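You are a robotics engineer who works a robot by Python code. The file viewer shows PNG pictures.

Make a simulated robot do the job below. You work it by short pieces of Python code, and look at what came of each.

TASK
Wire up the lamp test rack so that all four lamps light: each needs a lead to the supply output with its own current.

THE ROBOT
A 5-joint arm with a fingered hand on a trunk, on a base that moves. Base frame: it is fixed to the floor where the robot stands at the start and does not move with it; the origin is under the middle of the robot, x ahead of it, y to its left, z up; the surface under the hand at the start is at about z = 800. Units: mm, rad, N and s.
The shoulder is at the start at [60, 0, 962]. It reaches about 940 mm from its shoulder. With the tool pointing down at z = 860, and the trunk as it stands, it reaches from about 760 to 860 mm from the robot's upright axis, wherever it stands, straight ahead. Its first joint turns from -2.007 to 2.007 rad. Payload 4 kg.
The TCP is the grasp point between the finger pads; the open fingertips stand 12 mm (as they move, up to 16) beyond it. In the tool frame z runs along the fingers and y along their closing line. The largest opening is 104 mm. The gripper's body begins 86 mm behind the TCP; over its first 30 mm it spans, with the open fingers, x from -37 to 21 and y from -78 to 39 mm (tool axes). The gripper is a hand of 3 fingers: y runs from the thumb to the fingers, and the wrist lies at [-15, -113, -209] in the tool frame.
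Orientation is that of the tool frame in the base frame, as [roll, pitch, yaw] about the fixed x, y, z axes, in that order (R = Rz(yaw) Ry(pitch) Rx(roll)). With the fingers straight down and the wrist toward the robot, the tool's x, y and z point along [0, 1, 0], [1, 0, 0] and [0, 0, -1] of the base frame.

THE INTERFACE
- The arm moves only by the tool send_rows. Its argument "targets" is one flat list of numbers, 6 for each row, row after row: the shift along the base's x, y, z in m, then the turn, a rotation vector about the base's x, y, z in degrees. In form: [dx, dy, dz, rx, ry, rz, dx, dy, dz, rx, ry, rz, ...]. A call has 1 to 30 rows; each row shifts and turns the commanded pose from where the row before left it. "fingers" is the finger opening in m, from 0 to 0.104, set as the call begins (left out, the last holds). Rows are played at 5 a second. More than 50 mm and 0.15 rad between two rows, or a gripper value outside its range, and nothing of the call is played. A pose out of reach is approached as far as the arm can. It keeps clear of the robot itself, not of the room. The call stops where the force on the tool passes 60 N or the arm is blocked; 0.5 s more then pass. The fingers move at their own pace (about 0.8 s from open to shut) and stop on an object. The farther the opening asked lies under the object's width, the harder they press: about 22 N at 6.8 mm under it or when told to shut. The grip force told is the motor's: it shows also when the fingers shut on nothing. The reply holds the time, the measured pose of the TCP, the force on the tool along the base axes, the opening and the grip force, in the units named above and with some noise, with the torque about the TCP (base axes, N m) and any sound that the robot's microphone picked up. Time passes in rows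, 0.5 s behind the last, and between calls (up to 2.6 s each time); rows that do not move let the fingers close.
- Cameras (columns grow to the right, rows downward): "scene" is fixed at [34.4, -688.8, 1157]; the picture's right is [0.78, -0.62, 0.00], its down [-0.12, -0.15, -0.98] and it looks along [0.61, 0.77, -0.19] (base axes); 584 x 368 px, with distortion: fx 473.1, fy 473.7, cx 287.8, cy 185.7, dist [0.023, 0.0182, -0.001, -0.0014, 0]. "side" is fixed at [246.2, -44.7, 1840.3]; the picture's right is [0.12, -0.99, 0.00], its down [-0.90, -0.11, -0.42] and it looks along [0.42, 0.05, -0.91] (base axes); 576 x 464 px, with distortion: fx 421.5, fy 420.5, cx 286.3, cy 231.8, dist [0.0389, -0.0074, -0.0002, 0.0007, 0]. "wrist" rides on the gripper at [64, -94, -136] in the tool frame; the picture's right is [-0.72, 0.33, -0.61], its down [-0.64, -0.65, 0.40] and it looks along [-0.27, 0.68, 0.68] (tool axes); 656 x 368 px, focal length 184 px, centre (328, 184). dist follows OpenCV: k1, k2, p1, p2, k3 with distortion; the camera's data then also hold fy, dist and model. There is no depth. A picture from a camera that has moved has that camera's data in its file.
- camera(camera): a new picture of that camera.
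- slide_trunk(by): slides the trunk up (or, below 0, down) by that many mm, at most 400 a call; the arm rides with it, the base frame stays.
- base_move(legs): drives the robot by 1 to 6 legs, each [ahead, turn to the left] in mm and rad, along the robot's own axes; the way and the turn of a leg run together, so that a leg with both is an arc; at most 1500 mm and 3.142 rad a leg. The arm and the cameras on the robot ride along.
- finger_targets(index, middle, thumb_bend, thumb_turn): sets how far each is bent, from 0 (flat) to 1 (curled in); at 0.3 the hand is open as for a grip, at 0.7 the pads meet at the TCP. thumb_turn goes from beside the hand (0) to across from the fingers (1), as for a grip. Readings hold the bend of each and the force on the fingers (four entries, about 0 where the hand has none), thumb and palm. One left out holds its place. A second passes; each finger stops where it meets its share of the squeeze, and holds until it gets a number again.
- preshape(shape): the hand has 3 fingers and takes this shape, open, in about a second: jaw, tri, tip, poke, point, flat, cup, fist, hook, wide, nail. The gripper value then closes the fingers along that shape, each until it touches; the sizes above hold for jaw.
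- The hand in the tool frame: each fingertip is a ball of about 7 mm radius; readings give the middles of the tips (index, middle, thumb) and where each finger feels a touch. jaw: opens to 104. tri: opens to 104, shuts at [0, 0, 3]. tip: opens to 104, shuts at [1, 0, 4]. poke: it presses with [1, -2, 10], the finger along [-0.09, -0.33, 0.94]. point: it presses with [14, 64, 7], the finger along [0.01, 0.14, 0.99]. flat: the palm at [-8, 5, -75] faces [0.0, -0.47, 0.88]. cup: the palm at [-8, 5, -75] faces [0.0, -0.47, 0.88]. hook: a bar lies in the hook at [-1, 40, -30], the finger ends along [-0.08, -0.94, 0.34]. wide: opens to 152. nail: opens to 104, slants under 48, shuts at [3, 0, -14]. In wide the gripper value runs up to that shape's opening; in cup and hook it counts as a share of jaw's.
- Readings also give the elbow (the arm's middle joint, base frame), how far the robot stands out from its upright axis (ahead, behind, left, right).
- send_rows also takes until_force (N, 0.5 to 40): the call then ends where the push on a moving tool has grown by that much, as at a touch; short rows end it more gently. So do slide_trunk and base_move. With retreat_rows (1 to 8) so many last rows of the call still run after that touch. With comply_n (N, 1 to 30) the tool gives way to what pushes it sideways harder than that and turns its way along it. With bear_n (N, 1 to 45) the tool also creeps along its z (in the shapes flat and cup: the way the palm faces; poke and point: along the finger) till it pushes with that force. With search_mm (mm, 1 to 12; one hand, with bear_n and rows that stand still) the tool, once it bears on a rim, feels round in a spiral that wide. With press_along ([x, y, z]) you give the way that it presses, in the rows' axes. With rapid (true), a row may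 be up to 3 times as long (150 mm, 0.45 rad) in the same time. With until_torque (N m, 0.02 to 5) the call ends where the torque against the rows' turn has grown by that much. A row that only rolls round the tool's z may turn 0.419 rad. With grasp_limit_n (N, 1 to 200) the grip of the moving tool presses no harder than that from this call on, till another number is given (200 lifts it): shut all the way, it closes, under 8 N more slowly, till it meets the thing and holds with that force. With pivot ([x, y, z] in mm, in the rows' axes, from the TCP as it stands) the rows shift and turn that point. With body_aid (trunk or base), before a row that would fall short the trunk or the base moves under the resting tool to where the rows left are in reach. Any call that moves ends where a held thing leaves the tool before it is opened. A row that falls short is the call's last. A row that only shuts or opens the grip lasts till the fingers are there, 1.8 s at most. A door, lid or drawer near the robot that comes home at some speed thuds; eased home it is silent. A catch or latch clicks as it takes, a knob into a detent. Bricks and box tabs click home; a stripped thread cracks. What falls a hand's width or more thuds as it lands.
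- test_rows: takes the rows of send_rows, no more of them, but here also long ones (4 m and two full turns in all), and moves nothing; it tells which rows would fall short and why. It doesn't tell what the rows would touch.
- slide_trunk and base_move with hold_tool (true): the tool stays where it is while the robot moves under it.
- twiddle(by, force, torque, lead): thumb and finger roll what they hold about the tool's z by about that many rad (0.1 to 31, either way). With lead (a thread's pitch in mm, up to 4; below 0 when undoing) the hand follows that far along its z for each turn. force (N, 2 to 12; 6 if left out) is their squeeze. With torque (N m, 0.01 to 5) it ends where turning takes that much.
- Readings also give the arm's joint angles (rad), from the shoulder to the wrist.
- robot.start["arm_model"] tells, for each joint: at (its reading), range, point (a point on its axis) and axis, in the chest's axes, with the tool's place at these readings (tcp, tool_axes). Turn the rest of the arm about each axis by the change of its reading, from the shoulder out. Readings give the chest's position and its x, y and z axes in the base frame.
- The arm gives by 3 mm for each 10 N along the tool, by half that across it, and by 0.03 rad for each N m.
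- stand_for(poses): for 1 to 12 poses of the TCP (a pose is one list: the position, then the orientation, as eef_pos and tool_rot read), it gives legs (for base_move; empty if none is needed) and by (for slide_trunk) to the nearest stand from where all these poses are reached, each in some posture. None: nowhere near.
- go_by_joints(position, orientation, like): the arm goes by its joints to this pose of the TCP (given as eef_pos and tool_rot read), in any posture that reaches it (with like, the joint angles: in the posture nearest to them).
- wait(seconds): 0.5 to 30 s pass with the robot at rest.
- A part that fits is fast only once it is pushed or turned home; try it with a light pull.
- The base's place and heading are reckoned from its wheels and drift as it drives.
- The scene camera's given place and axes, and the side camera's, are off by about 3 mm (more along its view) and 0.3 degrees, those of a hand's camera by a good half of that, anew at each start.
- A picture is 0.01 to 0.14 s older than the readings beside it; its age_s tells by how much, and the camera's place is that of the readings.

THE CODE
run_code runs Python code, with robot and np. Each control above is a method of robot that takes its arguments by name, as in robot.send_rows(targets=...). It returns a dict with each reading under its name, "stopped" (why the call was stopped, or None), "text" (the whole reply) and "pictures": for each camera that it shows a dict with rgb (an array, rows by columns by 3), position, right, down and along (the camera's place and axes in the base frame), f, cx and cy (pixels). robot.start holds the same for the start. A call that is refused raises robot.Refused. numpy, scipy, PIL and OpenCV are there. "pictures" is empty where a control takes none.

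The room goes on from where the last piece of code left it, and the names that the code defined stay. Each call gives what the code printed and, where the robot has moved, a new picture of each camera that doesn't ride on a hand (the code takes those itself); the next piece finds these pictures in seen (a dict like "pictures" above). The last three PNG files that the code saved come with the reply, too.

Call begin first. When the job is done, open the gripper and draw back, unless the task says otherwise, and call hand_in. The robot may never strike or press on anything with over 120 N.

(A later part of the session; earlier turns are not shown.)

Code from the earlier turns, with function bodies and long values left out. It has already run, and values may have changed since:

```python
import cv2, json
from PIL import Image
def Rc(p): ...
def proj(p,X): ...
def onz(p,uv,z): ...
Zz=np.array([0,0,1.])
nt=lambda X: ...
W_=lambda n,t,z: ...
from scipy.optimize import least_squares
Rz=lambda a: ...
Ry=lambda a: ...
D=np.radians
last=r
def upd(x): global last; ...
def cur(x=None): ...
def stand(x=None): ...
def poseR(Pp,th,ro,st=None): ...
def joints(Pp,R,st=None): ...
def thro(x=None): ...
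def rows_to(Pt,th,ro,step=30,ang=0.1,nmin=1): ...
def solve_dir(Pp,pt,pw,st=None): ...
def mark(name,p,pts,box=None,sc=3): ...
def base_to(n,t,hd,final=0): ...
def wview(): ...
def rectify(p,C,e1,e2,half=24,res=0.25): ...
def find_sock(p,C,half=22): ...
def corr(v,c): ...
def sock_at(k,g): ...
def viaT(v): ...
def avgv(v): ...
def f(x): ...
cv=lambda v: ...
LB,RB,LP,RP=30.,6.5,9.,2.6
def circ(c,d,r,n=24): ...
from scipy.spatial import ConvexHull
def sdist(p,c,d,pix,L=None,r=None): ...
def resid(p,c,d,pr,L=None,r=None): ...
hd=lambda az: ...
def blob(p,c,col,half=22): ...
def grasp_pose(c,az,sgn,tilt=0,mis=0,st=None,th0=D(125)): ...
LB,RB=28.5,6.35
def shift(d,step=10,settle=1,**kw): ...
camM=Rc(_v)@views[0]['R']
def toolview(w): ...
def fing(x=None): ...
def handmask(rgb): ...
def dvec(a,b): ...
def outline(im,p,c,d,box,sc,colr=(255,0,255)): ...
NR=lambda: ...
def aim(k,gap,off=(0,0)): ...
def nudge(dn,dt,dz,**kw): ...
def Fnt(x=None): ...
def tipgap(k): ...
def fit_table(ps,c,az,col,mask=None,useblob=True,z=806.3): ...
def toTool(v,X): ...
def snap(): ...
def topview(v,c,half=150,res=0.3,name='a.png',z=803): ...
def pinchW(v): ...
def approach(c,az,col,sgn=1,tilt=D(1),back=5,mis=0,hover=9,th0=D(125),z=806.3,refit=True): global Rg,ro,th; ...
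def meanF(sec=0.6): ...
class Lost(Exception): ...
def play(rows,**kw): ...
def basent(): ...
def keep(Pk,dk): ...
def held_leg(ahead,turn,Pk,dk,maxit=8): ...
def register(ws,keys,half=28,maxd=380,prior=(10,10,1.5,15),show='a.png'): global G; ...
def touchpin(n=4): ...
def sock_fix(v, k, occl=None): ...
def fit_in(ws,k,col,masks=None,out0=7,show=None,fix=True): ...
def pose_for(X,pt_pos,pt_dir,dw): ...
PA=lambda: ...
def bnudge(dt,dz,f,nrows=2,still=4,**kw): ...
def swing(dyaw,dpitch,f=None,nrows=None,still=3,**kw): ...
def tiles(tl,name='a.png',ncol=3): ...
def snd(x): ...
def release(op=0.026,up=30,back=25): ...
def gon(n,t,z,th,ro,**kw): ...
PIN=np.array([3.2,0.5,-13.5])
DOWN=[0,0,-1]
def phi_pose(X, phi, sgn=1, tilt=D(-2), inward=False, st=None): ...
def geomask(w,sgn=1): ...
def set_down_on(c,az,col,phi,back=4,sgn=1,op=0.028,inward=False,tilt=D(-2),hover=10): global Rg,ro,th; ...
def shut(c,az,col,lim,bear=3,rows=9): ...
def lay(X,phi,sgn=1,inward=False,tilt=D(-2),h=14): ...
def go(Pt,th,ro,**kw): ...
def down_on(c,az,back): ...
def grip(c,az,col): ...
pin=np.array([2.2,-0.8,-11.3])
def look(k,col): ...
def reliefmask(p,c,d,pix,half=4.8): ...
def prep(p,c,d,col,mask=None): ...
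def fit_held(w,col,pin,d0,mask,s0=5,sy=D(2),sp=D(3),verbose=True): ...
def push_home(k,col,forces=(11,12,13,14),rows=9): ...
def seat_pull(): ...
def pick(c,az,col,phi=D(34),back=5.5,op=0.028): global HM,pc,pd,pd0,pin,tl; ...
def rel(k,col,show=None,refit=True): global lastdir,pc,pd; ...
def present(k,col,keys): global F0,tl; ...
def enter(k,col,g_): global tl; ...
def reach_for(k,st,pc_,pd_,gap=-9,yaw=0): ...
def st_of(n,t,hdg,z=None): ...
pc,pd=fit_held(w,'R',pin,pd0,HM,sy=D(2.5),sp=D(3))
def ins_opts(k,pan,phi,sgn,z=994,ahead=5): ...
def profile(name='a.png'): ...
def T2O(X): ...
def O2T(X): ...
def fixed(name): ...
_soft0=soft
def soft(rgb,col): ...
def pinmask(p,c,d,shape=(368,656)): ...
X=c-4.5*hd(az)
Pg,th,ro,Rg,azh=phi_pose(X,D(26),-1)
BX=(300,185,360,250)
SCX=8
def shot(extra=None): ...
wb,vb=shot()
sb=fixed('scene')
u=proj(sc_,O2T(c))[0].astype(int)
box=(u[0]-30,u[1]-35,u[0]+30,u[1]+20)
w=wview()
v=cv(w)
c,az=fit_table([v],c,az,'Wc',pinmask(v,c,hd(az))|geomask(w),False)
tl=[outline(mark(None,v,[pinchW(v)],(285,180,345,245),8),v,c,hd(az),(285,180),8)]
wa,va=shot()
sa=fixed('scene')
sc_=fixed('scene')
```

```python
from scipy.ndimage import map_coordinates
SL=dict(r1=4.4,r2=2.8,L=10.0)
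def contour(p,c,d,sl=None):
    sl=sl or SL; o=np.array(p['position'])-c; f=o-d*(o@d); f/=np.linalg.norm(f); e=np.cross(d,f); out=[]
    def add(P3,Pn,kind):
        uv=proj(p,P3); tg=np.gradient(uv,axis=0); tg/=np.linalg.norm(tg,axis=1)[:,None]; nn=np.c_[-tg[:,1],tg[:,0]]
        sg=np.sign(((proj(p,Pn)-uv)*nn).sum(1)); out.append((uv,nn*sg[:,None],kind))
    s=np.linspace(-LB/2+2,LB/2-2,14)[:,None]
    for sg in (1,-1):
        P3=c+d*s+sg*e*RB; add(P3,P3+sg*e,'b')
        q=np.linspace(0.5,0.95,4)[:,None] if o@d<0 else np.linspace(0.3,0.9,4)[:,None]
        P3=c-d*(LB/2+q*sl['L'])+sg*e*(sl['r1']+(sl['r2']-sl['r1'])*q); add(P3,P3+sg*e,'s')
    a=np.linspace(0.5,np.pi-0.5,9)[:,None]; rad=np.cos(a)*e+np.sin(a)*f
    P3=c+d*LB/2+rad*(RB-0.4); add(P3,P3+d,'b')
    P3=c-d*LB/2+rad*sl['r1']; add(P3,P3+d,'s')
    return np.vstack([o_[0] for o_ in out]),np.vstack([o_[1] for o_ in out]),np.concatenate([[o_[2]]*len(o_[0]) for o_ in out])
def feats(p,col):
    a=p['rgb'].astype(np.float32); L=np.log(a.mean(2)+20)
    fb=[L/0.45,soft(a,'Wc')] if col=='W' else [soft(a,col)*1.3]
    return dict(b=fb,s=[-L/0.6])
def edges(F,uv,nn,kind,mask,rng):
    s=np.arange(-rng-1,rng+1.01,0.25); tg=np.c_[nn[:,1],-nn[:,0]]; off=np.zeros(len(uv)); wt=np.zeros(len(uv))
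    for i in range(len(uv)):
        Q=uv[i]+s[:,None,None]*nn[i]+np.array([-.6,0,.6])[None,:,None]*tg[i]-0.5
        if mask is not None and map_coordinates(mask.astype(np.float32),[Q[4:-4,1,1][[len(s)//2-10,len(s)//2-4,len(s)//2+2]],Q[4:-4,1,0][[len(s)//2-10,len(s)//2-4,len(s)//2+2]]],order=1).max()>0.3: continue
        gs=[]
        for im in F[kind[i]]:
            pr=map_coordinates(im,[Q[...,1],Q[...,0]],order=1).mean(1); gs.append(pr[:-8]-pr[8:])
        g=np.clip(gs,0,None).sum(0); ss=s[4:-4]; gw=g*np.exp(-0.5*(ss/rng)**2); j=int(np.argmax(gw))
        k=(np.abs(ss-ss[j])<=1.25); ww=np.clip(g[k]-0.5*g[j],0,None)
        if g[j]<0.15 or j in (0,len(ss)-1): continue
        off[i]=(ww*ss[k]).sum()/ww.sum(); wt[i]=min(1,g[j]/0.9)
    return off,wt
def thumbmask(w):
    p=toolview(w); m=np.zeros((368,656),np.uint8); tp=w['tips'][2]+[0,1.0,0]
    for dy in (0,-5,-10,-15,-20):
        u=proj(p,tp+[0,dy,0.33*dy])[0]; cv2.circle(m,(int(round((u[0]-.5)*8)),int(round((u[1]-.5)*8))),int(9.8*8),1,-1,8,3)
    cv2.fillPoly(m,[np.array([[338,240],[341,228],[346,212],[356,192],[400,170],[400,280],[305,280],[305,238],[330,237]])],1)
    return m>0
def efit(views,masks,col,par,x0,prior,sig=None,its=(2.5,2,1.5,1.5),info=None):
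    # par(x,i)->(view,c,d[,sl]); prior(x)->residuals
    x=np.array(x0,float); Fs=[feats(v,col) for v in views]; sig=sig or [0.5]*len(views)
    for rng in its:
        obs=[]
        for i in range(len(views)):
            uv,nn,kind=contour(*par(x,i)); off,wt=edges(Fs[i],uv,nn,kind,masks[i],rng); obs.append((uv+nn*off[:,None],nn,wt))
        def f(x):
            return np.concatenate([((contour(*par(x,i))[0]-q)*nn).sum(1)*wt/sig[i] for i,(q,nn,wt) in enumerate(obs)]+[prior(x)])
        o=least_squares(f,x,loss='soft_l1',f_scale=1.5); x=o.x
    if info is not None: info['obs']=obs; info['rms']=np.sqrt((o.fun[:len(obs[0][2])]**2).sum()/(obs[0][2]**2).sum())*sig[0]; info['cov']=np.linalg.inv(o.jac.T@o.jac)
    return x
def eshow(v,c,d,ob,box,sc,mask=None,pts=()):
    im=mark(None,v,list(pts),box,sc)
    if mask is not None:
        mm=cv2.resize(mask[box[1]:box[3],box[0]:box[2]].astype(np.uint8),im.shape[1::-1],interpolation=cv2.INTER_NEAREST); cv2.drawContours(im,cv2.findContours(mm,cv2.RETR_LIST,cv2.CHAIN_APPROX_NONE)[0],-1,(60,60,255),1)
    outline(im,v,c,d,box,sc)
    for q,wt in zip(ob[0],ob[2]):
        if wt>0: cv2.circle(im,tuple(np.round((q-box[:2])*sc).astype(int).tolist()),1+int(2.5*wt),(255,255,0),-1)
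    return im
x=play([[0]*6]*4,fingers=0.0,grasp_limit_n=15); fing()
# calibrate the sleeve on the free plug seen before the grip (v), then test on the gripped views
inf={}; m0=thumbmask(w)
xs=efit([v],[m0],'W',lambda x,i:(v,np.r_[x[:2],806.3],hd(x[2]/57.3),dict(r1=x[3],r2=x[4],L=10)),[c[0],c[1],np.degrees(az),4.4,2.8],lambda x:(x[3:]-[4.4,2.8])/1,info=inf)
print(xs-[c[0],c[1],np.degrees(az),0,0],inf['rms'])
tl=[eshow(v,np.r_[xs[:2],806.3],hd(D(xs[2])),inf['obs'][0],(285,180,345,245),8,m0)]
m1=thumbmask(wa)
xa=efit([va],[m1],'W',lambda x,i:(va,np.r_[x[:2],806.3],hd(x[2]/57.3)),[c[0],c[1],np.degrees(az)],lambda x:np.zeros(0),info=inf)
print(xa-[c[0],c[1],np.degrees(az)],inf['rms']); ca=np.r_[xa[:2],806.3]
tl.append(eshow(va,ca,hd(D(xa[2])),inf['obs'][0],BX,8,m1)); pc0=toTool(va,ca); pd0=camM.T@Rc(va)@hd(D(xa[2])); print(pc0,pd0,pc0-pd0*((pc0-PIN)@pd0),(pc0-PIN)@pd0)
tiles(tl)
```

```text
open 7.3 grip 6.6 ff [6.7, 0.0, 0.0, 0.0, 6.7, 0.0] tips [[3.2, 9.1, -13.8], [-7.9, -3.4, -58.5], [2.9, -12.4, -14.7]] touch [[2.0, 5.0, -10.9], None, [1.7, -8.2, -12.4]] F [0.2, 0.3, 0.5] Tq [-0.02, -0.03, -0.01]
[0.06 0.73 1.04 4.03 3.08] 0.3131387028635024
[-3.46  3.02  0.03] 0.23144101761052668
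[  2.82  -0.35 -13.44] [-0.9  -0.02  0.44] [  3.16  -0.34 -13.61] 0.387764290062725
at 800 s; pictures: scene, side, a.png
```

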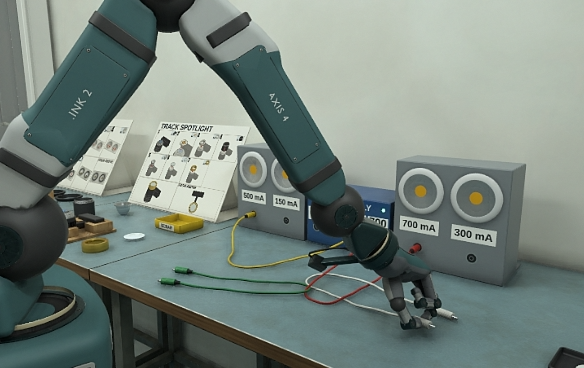

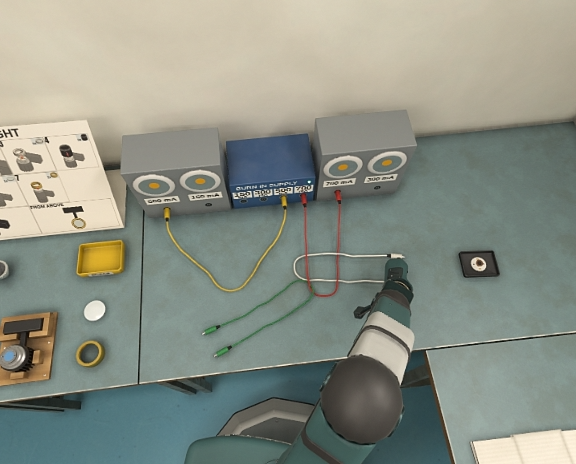

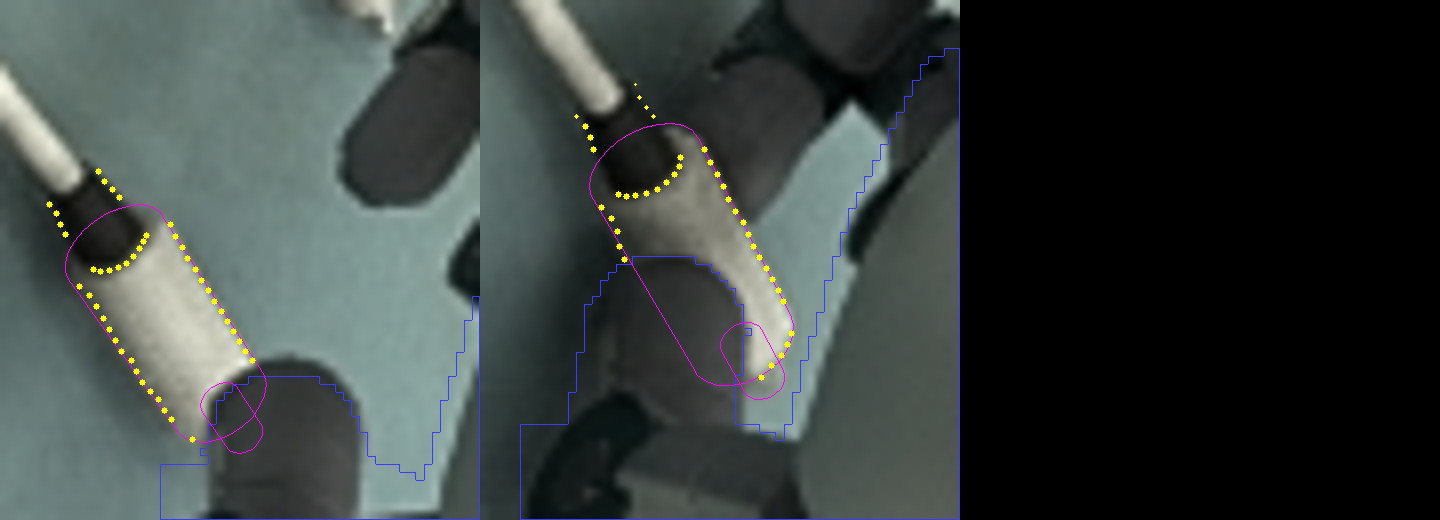

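```python
SL=dict(r1=4.2,r2=2.95,L=10.0)
def tfit(w,c,az,col,show=True):
    v=cv(w); m=thumbmask(w); inf={}
    x=efit([v],[m],col,lambda x,i:(v,np.r_[x[:2],806.3],hd(x[2]/57.3)),[c[0],c[1],np.degrees(az)],lambda x:np.zeros(0),its=(4,3,2,1.5,1.5),info=inf)
    c=np.r_[x[:2],806.3]; az=D(x[2]); pct=toTool(v,c); pdt=camM.T@Rc(v)@hd(az)
    print(col,nt(c)[:2],'az %.1f rms %.2f'%(x[2],inf['rms']),'| in tool',pct,'phi %.1f yaw %.1f ahead %.1f'%(np.degrees(np.arctan2(pdt[2],abs(pdt[0]))),np.degrees(np.arcsin(pdt[1])),(pct-PIN)@pdt))
    if show:
        u=proj(v,c)[0].astype(int); box=(u[0]-30,u[1]-33,u[0]+30,u[1]+32); tl.append(eshow(v,c,hd(az),inf['obs'][0],box,8,m,[pinchW(v)]))
    return c,az,pct,pdt,v
def dm(a,b): return np.array([-np.cos(a)*np.cos(b),np.sin(b),np.sin(a)*np.cos(b)])
def hfit(w,col,verbose=True,sy=3.0,sp=3.5,show=True):
    global pc,pd,HI
    p=toolview(w); m=thumbmask(w); HI={}
    a0=np.degrees(np.arctan2(pd0[2],-pd0[0])); b0=np.degrees(np.arcsin(pd0[1]))
    def pr(x):
        d=dm(D(x[3]),D(x[4])); off=pin-x[:3]; off=off-d*(off@d); return np.r_[off/0.7,(x[3]-a0)/sp,(x[4]-b0)/sy]
    x=efit([p],[m],col,lambda x,i:(p,x[:3],dm(D(x[3]),D(x[4]))),[*pc,np.degrees(np.arctan2(pd[2],-pd[0])),np.degrees(np.arcsin(pd[1]))],pr,its=(3,2,1.5,1.5),info=HI)
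    pc,pd=x[:3],dm(D(x[3]),D(x[4]))
    if verbose: print('held c',pc,'phi %.1f yaw %.1f'%(x[3],x[4]),'tip',pc+pd*(LB/2+LP),'ahead %.1f rms %.2f'%((pc-pin)@pd,HI['rms']),'sd',np.sqrt(np.diag(HI['cov'])).round(1))
    if show: tl.append(eshow(p,pc,pd,HI['obs'][0],BX,8,m))
def grip2(c,az,col,back=5,lim=14):
    global pc,pd,pd0,pin
    for i in range(4):
        x=play([[0]*6]*9,bear_n=3,press_along=DOWN,fingers=0.0,grasp_limit_n=9); fing()
        c,az,pc0,pdt,v=tfit(wview(),c,az,col); e=(pc0-PIN)@pdt-back
        if abs(pdt[1])<0.06 and abs(e)<1.8: break
        play([[0]*6]*3,fingers=0.02); shift([0,0,3],settle=0); d=hd(az)*e-pinchW(v)+c-hd(az)*((c-pinchW(v))@hd(az)); d[2]=0; shift(d,step=2); shift([0,0,-5],step=1.5,settle=0,until_force=2.5)
    else: raise Lost('no good grip')
    pd0=pdt; pc,pd=pc0,pdt; pinG=pc0-pd0*((pc0-PIN)@pd0)
    shift([0,0,14],step=4); play([[0]*6]*3,fingers=0.0,grasp_limit_n=lim); fing()
    pinT=touchpin(3); pin=(pinG+pinT)/2; print('pin by table',pinG,'by touch',pinT)
    hfit(wview(),col); return c,az
tl=[]
try:
    shift([0,0,-17],step=1.5,settle=0,until_force=2.5); fing()
    play([[0]*6]*2,fingers=0.012); play([[0]*6]*3,fingers=0.022); shift([0,0,3],settle=0); shift(-hd(az)*4.5,step=2); shift([0,0,-5],step=1.5,settle=0,until_force=2.5)
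    c,az,_,_,v=tfit(wview(),ca,az,'W')
    c,az=grip2(c,az,'W')
finally: tiles(tl)
```

```text
STOP stopped in row 11: the force on the tool changed by as much as was asked; the commanded po
open 7.0 grip 9.3 ff [9.2, 0.0, 0.0, 0.0, 8.6, 0.0] tips [[2.8, 10.2, -12.0], [-8.3, -2.2, -59.1], [2.4, -13.0, -14.9]] touch [[2.2, 4.6, -10.9], None, [1.5, -7.3, -12.0]] F [0.2, 0.0, 0.8] Tq [0.03, 0.0, 0.02]
W [ 518.86 -426.64] az -100.2 rms 0.31 | in tool [-2.93  2.38 -9.66] phi 25.9 yaw -0.8 ahead 7.2
open 8.0 grip 8.9 ff [9.4, 0.0, 0.1, 0.0, 8.5, 0.0] tips [[3.0, 10.3, -13.9], [-9.2, -4.3, -57.1], [2.6, -13.2, -15.5]] touch [[3.1, 5.7, -10.3], None, [1.7, -8.2, -12.6]] F [1.2, 0.0, 3.9] Tq [0.02, -0.02, -0.03]
W [ 518.41 -425.83] az -99.6 rms 0.26 | in tool [-2.6   1.44 -9.74] phi 25.9 yaw -0.2 ahead 6.9
STOP stopped in row 4: the force on the tool changed by as much as was asked; the commanded pos
open 7.9 grip 9.4 ff [9.6, 0.1, 0.0, 0.1, 7.2, 0.0] tips [[3.3, 10.0, -14.0], [-9.2, -3.0, -58.0], [3.3, -12.9, -15.2]] touch [[4.0, 5.9, -10.4], None, [3.2, -8.4, -13.1]] F [1.6, 1.3, 2.8] Tq [0.04, -0.02, -0.02]
W [ 519.82 -423.83] az -99.0 rms 0.28 | in tool [  0.55   1.2  -11.19] phi 26.0 yaw 0.5 ahead 3.4
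open 6.5 grip 6.4 ff [5.6, 0.1, 0.0, 0.0, 5.5, 0.0] tips [[3.0, 10.4, -13.1], [-9.3, -1.4, -57.9], [4.1, -14.8, -15.0]] touch [[1.4, 3.7, -11.7], None, [3.0, -8.1, -11.9]] F [-0.4, -0.4, 0.2] Tq [-0.02, 0.02, 0.0]
pin by table [  3.61   1.17 -12.68] by touch [  2.87   0.12 -11.08]
held c [  0.37   0.38 -10.7 ] phi 22.7 yaw -1.1 tip [-21.07  -0.09  -1.73] ahead 3.1 rms 0.17 sd [0.4 0.5 0.6 0.7 0.8]
at 821 s; pictures: scene, side, a.png
```

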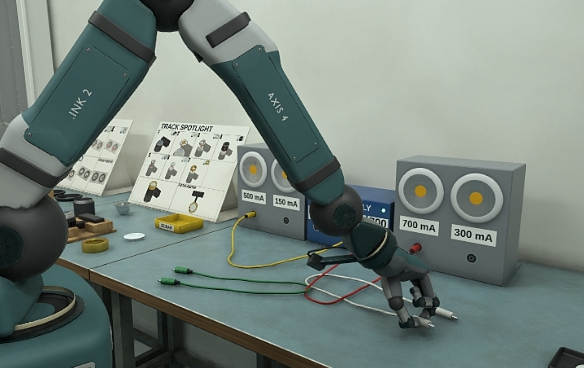

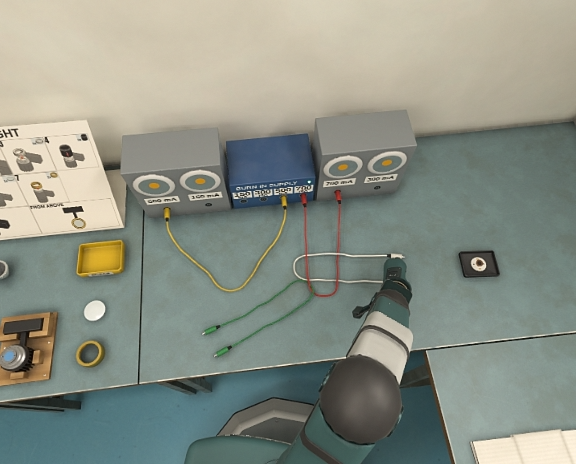

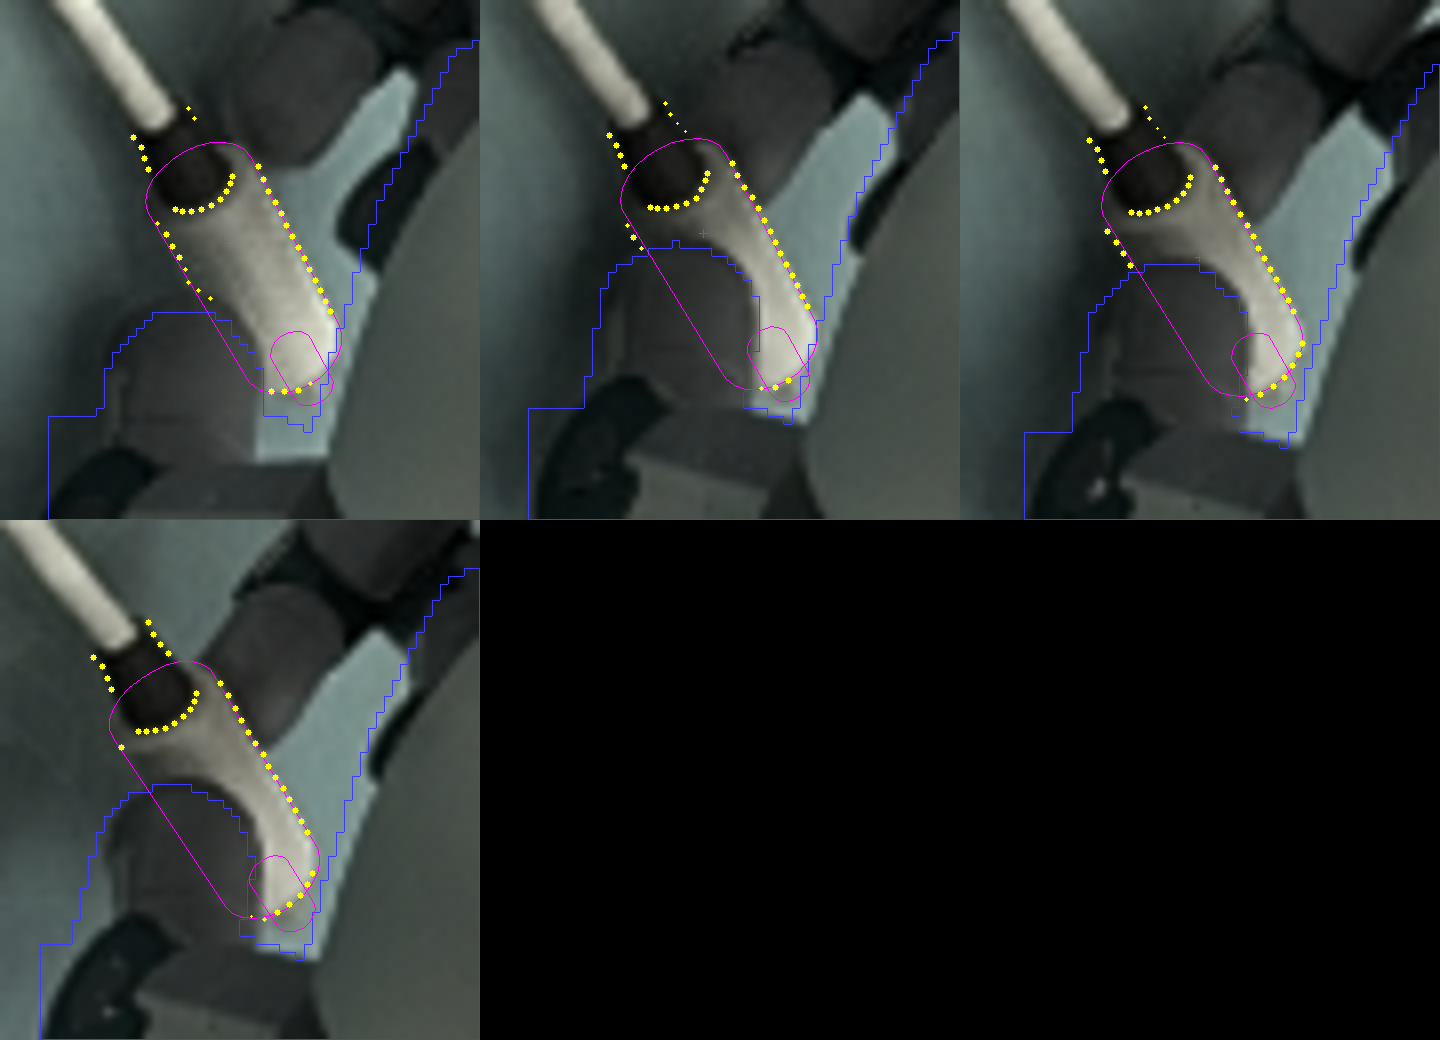

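```python
def overview(c_=(620,-300),half=240,name='b.png'):
    sd_=fixed('side'); im1=topview(sd_,c_,half,half/400,None); sc_=fixed('scene'); im2=topview(sc_,c_,half,half/400,None)
    Image.fromarray(np.hstack([im1,im2])).save(name)
tl=[]
shift(W_(-12,-50,0)-W_(0,0,0),step=6,settle=2); fing(); hfit(wview(),'W'); tiles(tl)
overview()
```

```text
open 6.8 grip 6.0 ff [5.5, 0.0, 0.0, 0.1, 5.4, 0.0] tips [[2.8, 9.0, -13.8], [-9.3, -1.4, -57.9], [4.1, -14.8, -15.0]] touch [[1.9, 3.9, -11.2], None, [3.4, -8.6, -12.8]] F [0.1, 0.0, -0.1] Tq [0.0, -0.01, 0.03]
held c [  0.28   0.47 -10.65] phi 22.3 yaw -1.4 tip [-21.22  -0.11  -1.82] ahead 3.2 rms 0.25 sd [0.4 0.5 0.6 0.8 0.8]
at 825 s; pictures: scene, side, a.png, b.png
```

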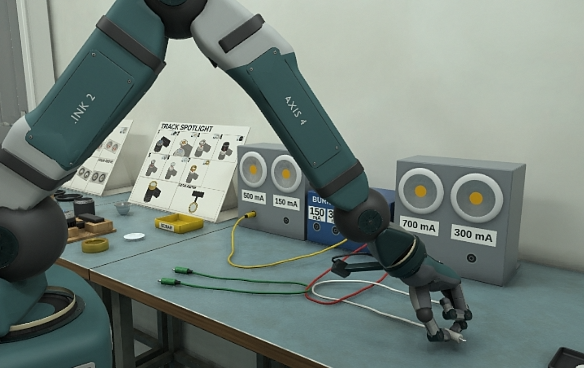

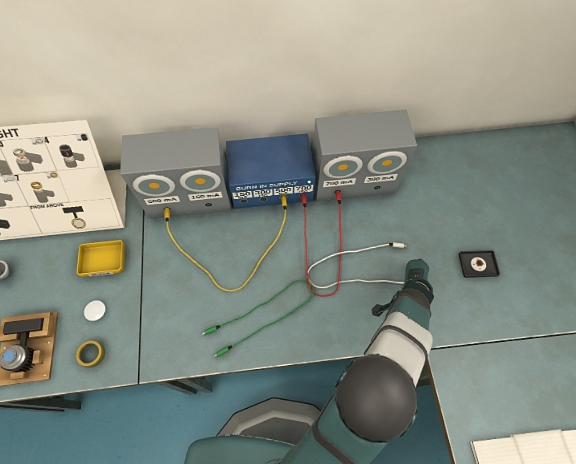

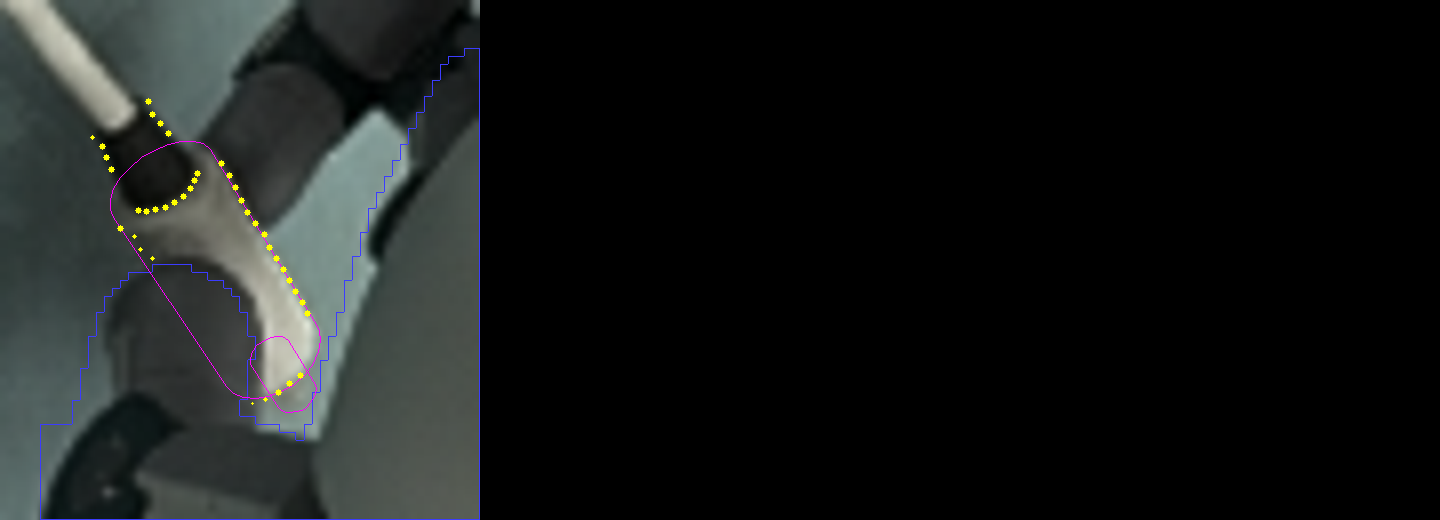

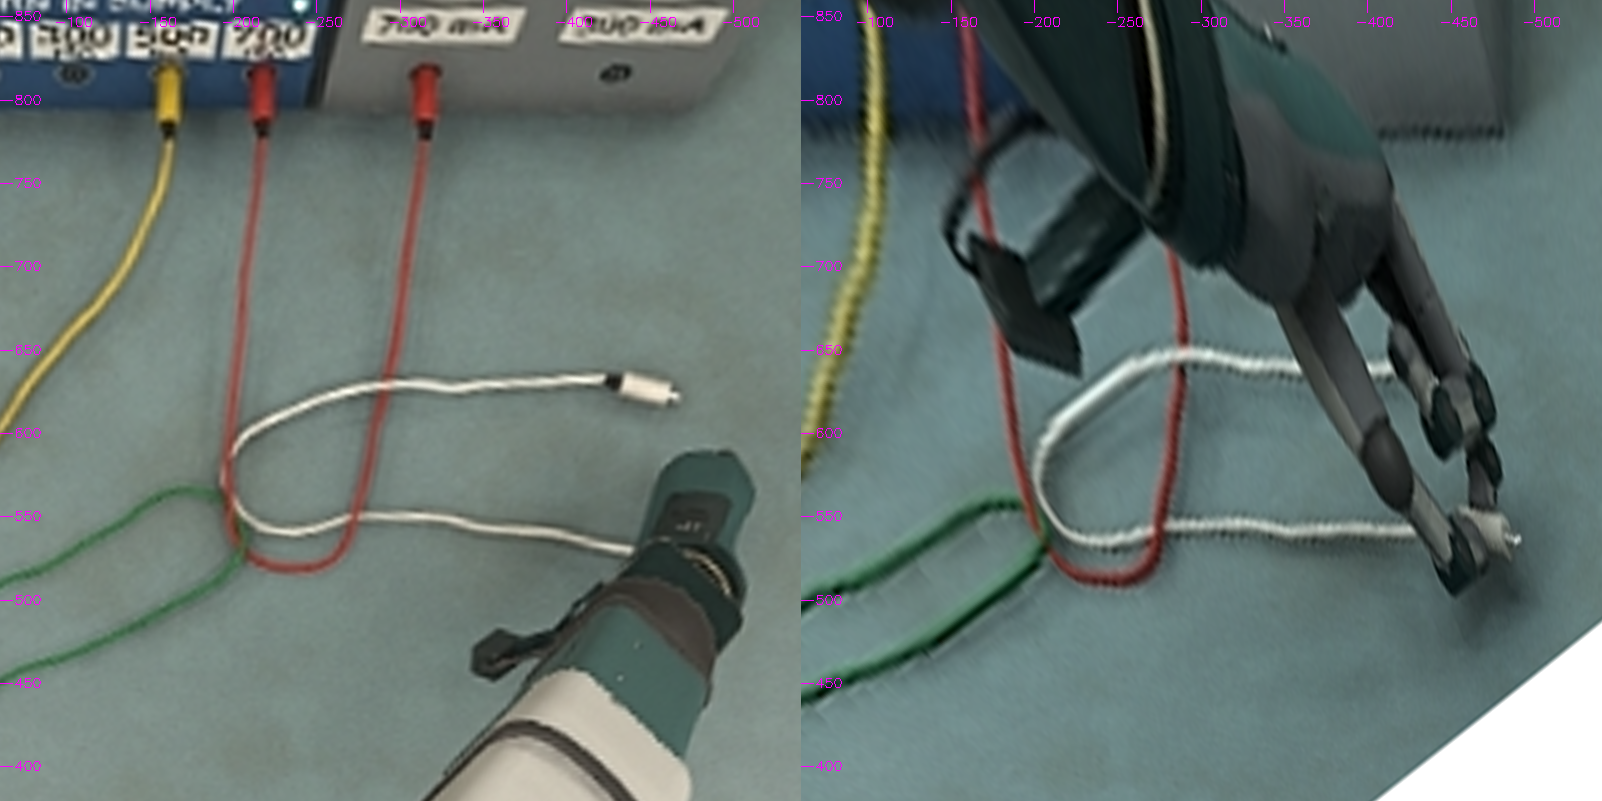

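```python
shift(W_(0,-18,0)-W_(0,0,0),step=6,settle=1)
shift([0,0,-17],step=1.5,settle=0,until_force=2.5); fing()
play([[0]*6]*2,fingers=0.012); play([[0]*6]*3,fingers=0.026,grasp_limit_n=200); shift([0,0,45],step=8,settle=2)
w=wview(); v=cv(w)
cW2,aW2=fit_table([v],cur()[0]+cur()[1]@PIN,D(-103),'Wc',geomask(w),False)
c=blob(v,T2O(W_(628,-450,806.3)),'W',30); print(nt(c))
c,az=fit_table([v],c,D(-103),'Wc',geomask(w),False)
mark('a.png',v,[c,cW2],None,2); overview()
```

```text
STOP stopped in row 12: the force on the tool changed by as much as was asked; the commanded po
open 7.0 grip 7.9 ff [7.6, 0.0, 0.0, 0.1, 8.0, 0.1] tips [[2.8, 9.0, -13.8], [-8.7, -2.4, -59.3], [4.1, -14.8, -15.0]] touch [[0.6, 4.2, -11.2], None, [3.2, -8.2, -12.1]] F [-0.1, -0.2, 0.5] Tq [0.04, -0.01, 0.02]
Wc n,t,z [ 507.27 -493.81  806.3 ] az -105.1 rms 0.107
[nan nan nan]
Traceback (most recent call last):
  File "code112", line 8, in <module>
    c,az=fit_table([v],c,D(-103),'Wc',geomask(w),False)
         ~~~~~~~~~^^^^^^^^^^^^^^^^^^^^^^^^^^^^^^^^^^^^^
  File "code26", line 7, in fit_table
    prs=[prep(p,np.r_[x[:2],z],hd(x[2]),col,mask) for p in ps]
         ~~~~^^^^^^^^^^^^^^^^^^^^^^^^^^^^^^^^^^^^
  File "code66", line 7, in prep
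    pix,val=_prep(p,c,d,col,mask); k=~reliefmask(p,c,d,pix); return pix[k],val[k]
            ~~~~~^^^^^^^^^^^^^^^^
  File "code15", line 19, in prep
    u=proj(p,c)[0]; xs,ys=np.meshgrid(np.arange(int(u[0])-45,int(u[0])+45),np.arange(int(u[1])-45,int(u[1])+45))
                                                ~~~^^^^^^
ValueError: cannot convert float NaN to integer
at 835 s; pictures: scene, side
```

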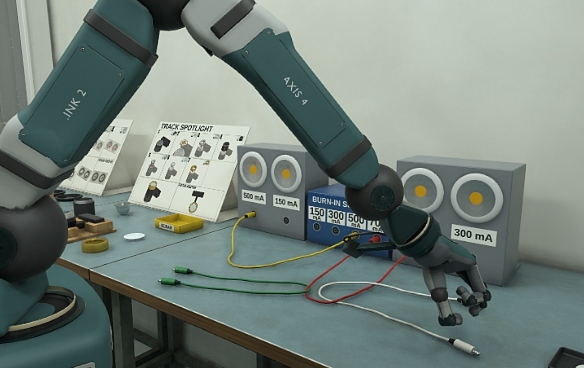

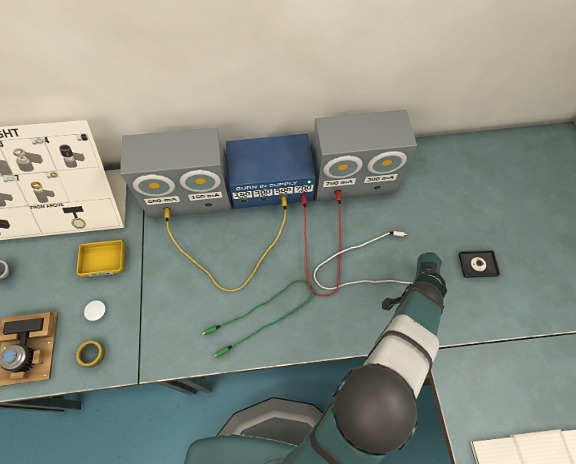

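```python
sd_=fixed('side'); X=onz(sd_,(400,233.5),806.3); print(nt(X))
cW1,aW1=fit_table([sd_],X,D(-95),'W'); c,az=T2O(cW1),aW1
Pg,th,ro,Rg,azh=phi_pose(c-5*hd(az),D(29),-1); print(np.degrees([th,ro,azh]),joints(Pg,Rg))
go(Pg+[0,0,40],th,ro,settle=2)
w=wview(); v=cv(w); c,az=fit_table([v],c,az,'Wc',geomask(w),False); mark('a.png',v,[c,pinchW(v)],None,2); overview()
```

```text
[ 666.24 -459.47  806.3 ]
W n,t,z [ 666.05 -456.67  806.3 ] az -105.6 rms 0.155
[132.62 -41.18 -91.6 ] (array([ 0.31,  0.76,  1.63, -0.07, -0.72]), np.float64(530.858003684134), np.float64(2.314580899641504))
go err [-1.33  0.79  0.37] [-0.03  0.16] F [-0.1, 0.0, 0.1]
Wc n,t,z [ 656.07 -455.39  806.3 ] az -104.9 rms 0.130
at 837 s; pictures: scene, side, a.png, b.png
```

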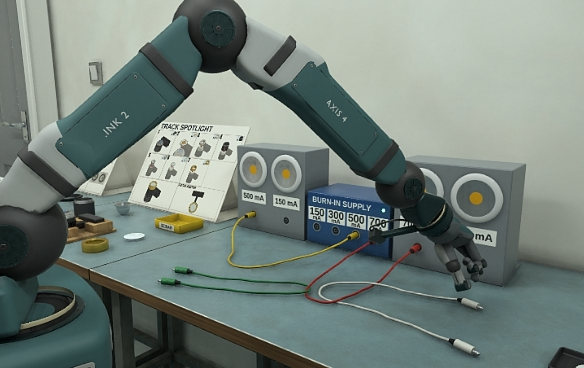

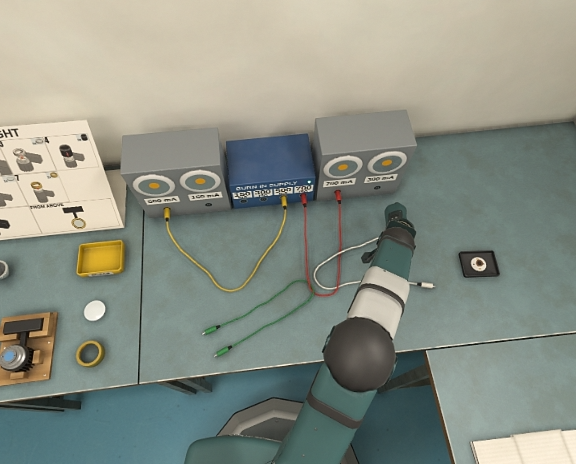

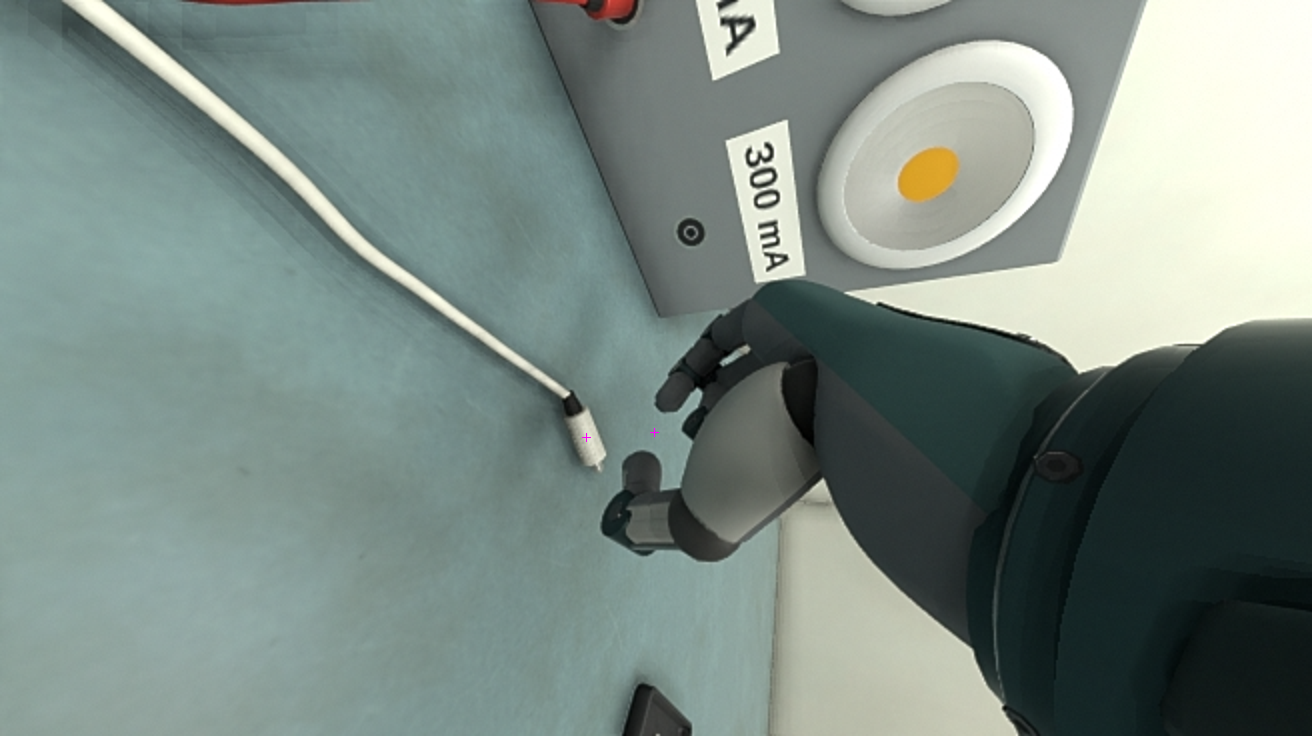

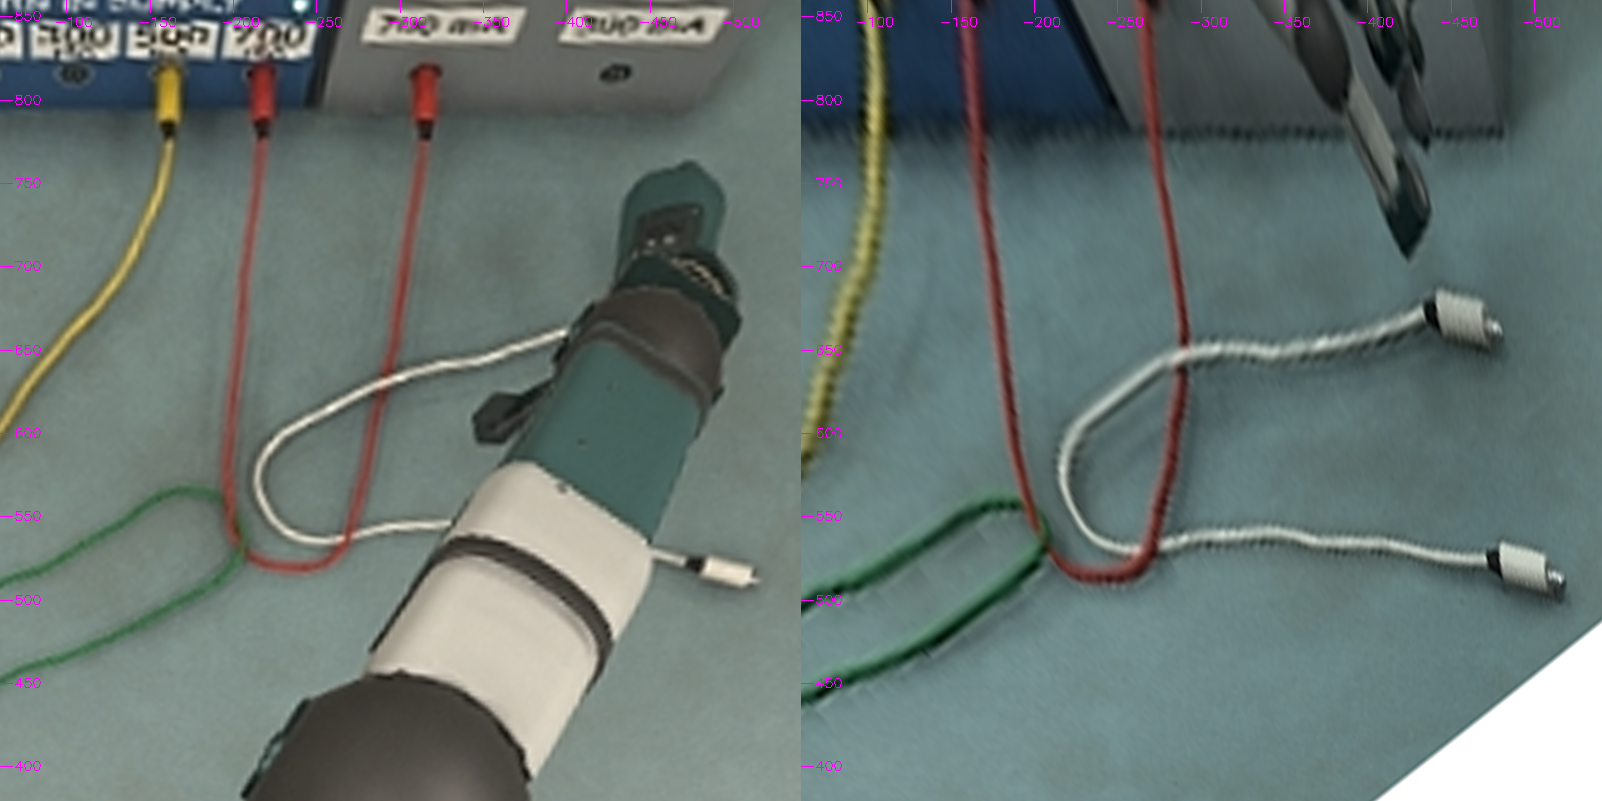

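```python
def pick2(c,az,col,phi,back=5,inward=False,hover=16,op=0.026):
    global tl
    tl=[]
    try:
        Pg,th,ro,Rg,azh=phi_pose(c-back*hd(az),phi,-1,inward=inward); print('hand heading %.1f plug %.1f'%(np.degrees(azh),np.degrees(az)))
        play([[0]*6]*2,fingers=op,grasp_limit_n=200); go(Pg+[0,0,hover],th,ro,step=10,settle=2)
        c,az,_,_,v=tfit(wview(),c,az,col)
        d=c-back*hd(az)-pinchW(v); print('centre by',nt(d)); assert np.hypot(*d[:2])<7; shift([d[0],d[1],0])
        shift([0,0,d[2]-3],step=1.5,settle=0,until_force=2.5); fing(); print('pinch z %.1f'%(cur()[0]+cur()[1]@PIN)[2])
        return grip2(c,azh,col,back)
    finally:
        if tl: tiles(tl)
c,az=pick2(c,az,'W',D(28))
```

```text
hand heading -92.4 plug -104.9
go err [ 0.21 -0.56  0.93] [-0.21 -0.09] F [-0.5, -0.6, 0.9]
W [ 657.9  -455.59] az -102.4 rms 0.30 | in tool [7.61 1.89 1.59] phi 27.9 yaw -10.0 ahead 2.9
centre by [  2.89   1.55 -15.32]
STOP stopped in row 13: the force on the tool changed by as much as was asked; the commanded po
open 25.8 grip 0.1 ff [0.0, 0.0, 0.0, 0.1, 0.7, 0.0] tips [[2.5, 19.6, -12.9], [-9.1, -4.9, -48.2], [1.8, -20.4, -14.6]] touch [None, None, [7.7, -23.6, -8.1]] F [0.5, 0.2, 1.2] Tq [-0.02, 0.02, 0.02]
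pinch z 806.1
open 6.6 grip 9.0 ff [9.8, 0.1, 0.0, 0.1, 11.2, 0.0] tips [[3.9, 7.9, -12.8], [-8.8, -2.6, -57.1], [2.8, -13.4, -14.9]] touch [[3.8, 3.8, -11.7], None, [2.1, -8.7, -10.3]] F [-0.5, -0.2, 2.8] Tq [0.03, 0.02, 0.03]
W [ 659.88 -456.06] az -93.3 rms 0.18 | in tool [-0.84  0.   -9.83] phi 27.9 yaw -1.2 ahead 5.3
open 5.7 grip 5.8 ff [8.4, 0.1, 0.0, 0.0, 8.6, 0.1] tips [[4.4, 8.3, -12.7], [-8.9, -3.1, -58.3], [2.3, -14.9, -14.0]] touch [[1.3, 2.2, -9.5], None, [1.4, -9.5, -10.1]] F [-0.1, -0.3, -0.9] Tq [-0.01, 0.01, -0.02]
pin by table [  3.84   0.11 -12.32] by touch [ 1.38 -1.53 -9.33]
held c [-1.05 -0.6  -9.14] phi 24.6 yaw -2.3 tip [-22.17  -1.53   0.54] ahead 4.0 rms 0.30 sd [0.4 0.5 0.7 0.7 0.8]
at 848 s; pictures: scene, side, a.png
```

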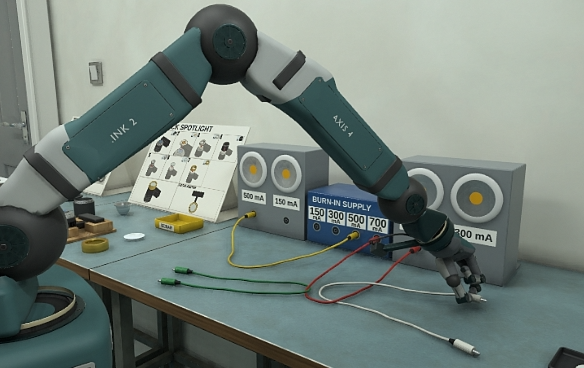

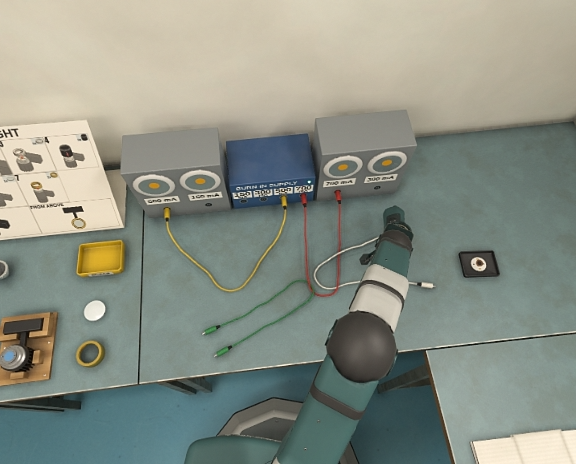

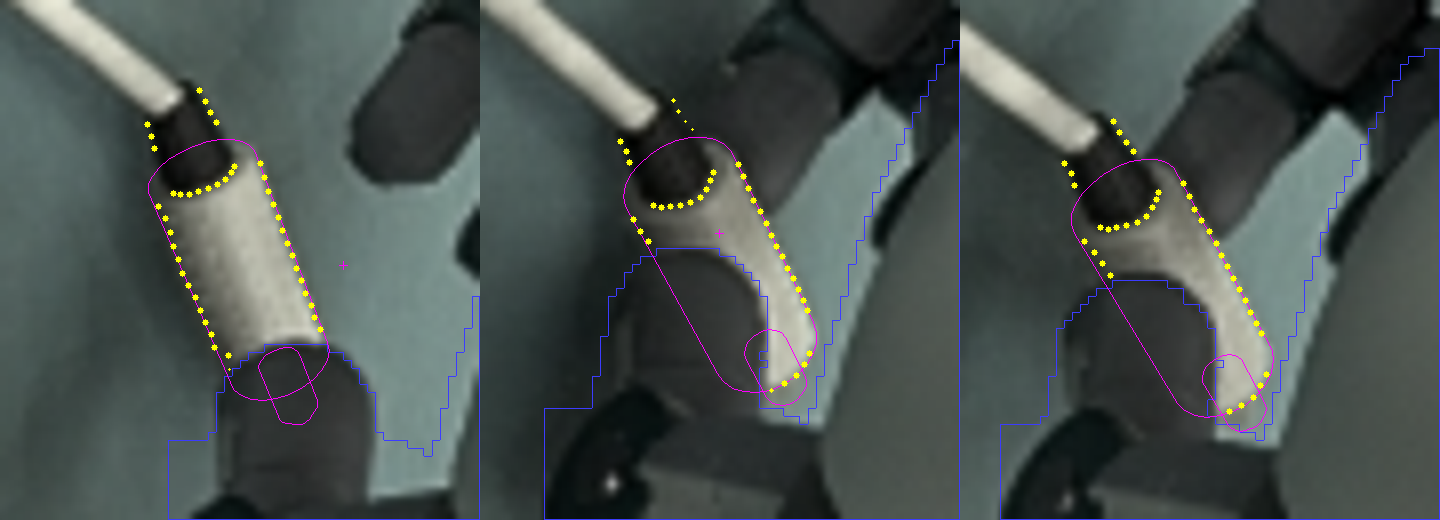

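```python
def way(n,t,z,hdg,pit=0,run=True,col=None,step=12,ang=0.06):
    dw=hd(D(hdg))*np.cos(D(pit))+Zz*np.sin(D(pit)); Pp,th,ro,R=pose_for(W_(n,t,z),PIN,pd,dw)
    if not run: print((n,t,z,hdg,pit),np.degrees([th,ro]).round(),joints(Pp,R)[0].round(2),round(joints(Pp,R)[1]),'tilt %.0f'%np.degrees(np.arcsin(-R[2,1]))); return
    t0_=pc+pd*(LB/2+LP); go(Pp,th,ro,step=step,ang=ang,settle=2)
    print('  ',last['opening'],last['finger forces'],last['fingertips'][0],last['fingertips'][2]); hfit(wview(),col)
    if np.linalg.norm(pc+pd*(LB/2+LP)-t0_)>3.5: raise Lost('plug shifted')
WP=[(660,-440,870,-85,5),(665,-380,940,-65,15),(675,-290,970,-35,15),(690,-190,940,-5,10),(705,-110,880,0,0)]
for p_ in WP: way(*p_,run=False)
tl=[]
try:
    for p_ in WP[:3]: way(*p_,col='W')
finally: tiles(tl); overview()
```

```text
(660, -440, 870, -85, 5) [141. -50.] [ 0.29  0.67  1.5   0.29 -0.88] 558 tilt 9
(665, -380, 940, -65, 15) [138. -68.] [ 0.19  0.49  1.62  0.3  -1.19] 532 tilt 14
(675, -290, 970, -35, 15) [146. -90.] [ 0.04  0.41  1.62  0.51 -1.57] 533 tilt 30
(690, -190, 940, -5, 10) [ 152. -110.] [-0.14  0.44  1.65  0.57 -1.92] 527 tilt 41
(705, -110, 880, 0, 0) [ 162. -107.] [-0.27  0.62  1.5   0.71 -1.88] 559 tilt 40
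go err [1.88 0.26 0.71] [ 0.35 -0.11] F [0.5, 0.4, -0.5]
   5.7 [8.4, 0.0, 0.0, 0.1, 8.5, 0.0] [4.4, 8.3, -12.7] [3.9, -14.9, -14.7]
held c [-0.96 -0.82 -9.18] phi 23.8 yaw -2.2 tip [-22.22  -1.71   0.2 ] ahead 3.9 rms 0.17 sd [0.4 0.5 0.6 0.8 0.8]
go err [0.21 1.08 0.12] [-0.06  0.17] F [-0.6, -0.6, -0.4]
   5.7 [8.4, 0.0, 0.1, 0.0, 8.5, 0.0] [4.4, 8.3, -12.7] [3.9, -14.9, -14.7]
held c [-0.9  -0.83 -9.27] phi 22.9 yaw -2.7 tip [-22.3   -1.93  -0.23] ahead 3.8 rms 0.18 sd [0.4 0.5 0.6 0.9 0.9]
go err [-1.29 -0.87  0.96] [-0.54  0.23] F [0.0, 0.2, -0.2]
   6.0 [8.5, 0.1, 0.0, 0.0, 8.5, 0.1] [3.4, 7.6, -13.2] [2.1, -15.0, -15.4]
held c [-1.14 -0.52 -9.43] phi 22.9 yaw 0.2 tip [-22.56  -0.42  -0.39] ahead 4.0 rms 0.29 sd [0.4 0.5 0.7 0.8 0.9]
at 855 s; pictures: scene, side, a.png, b.png
```

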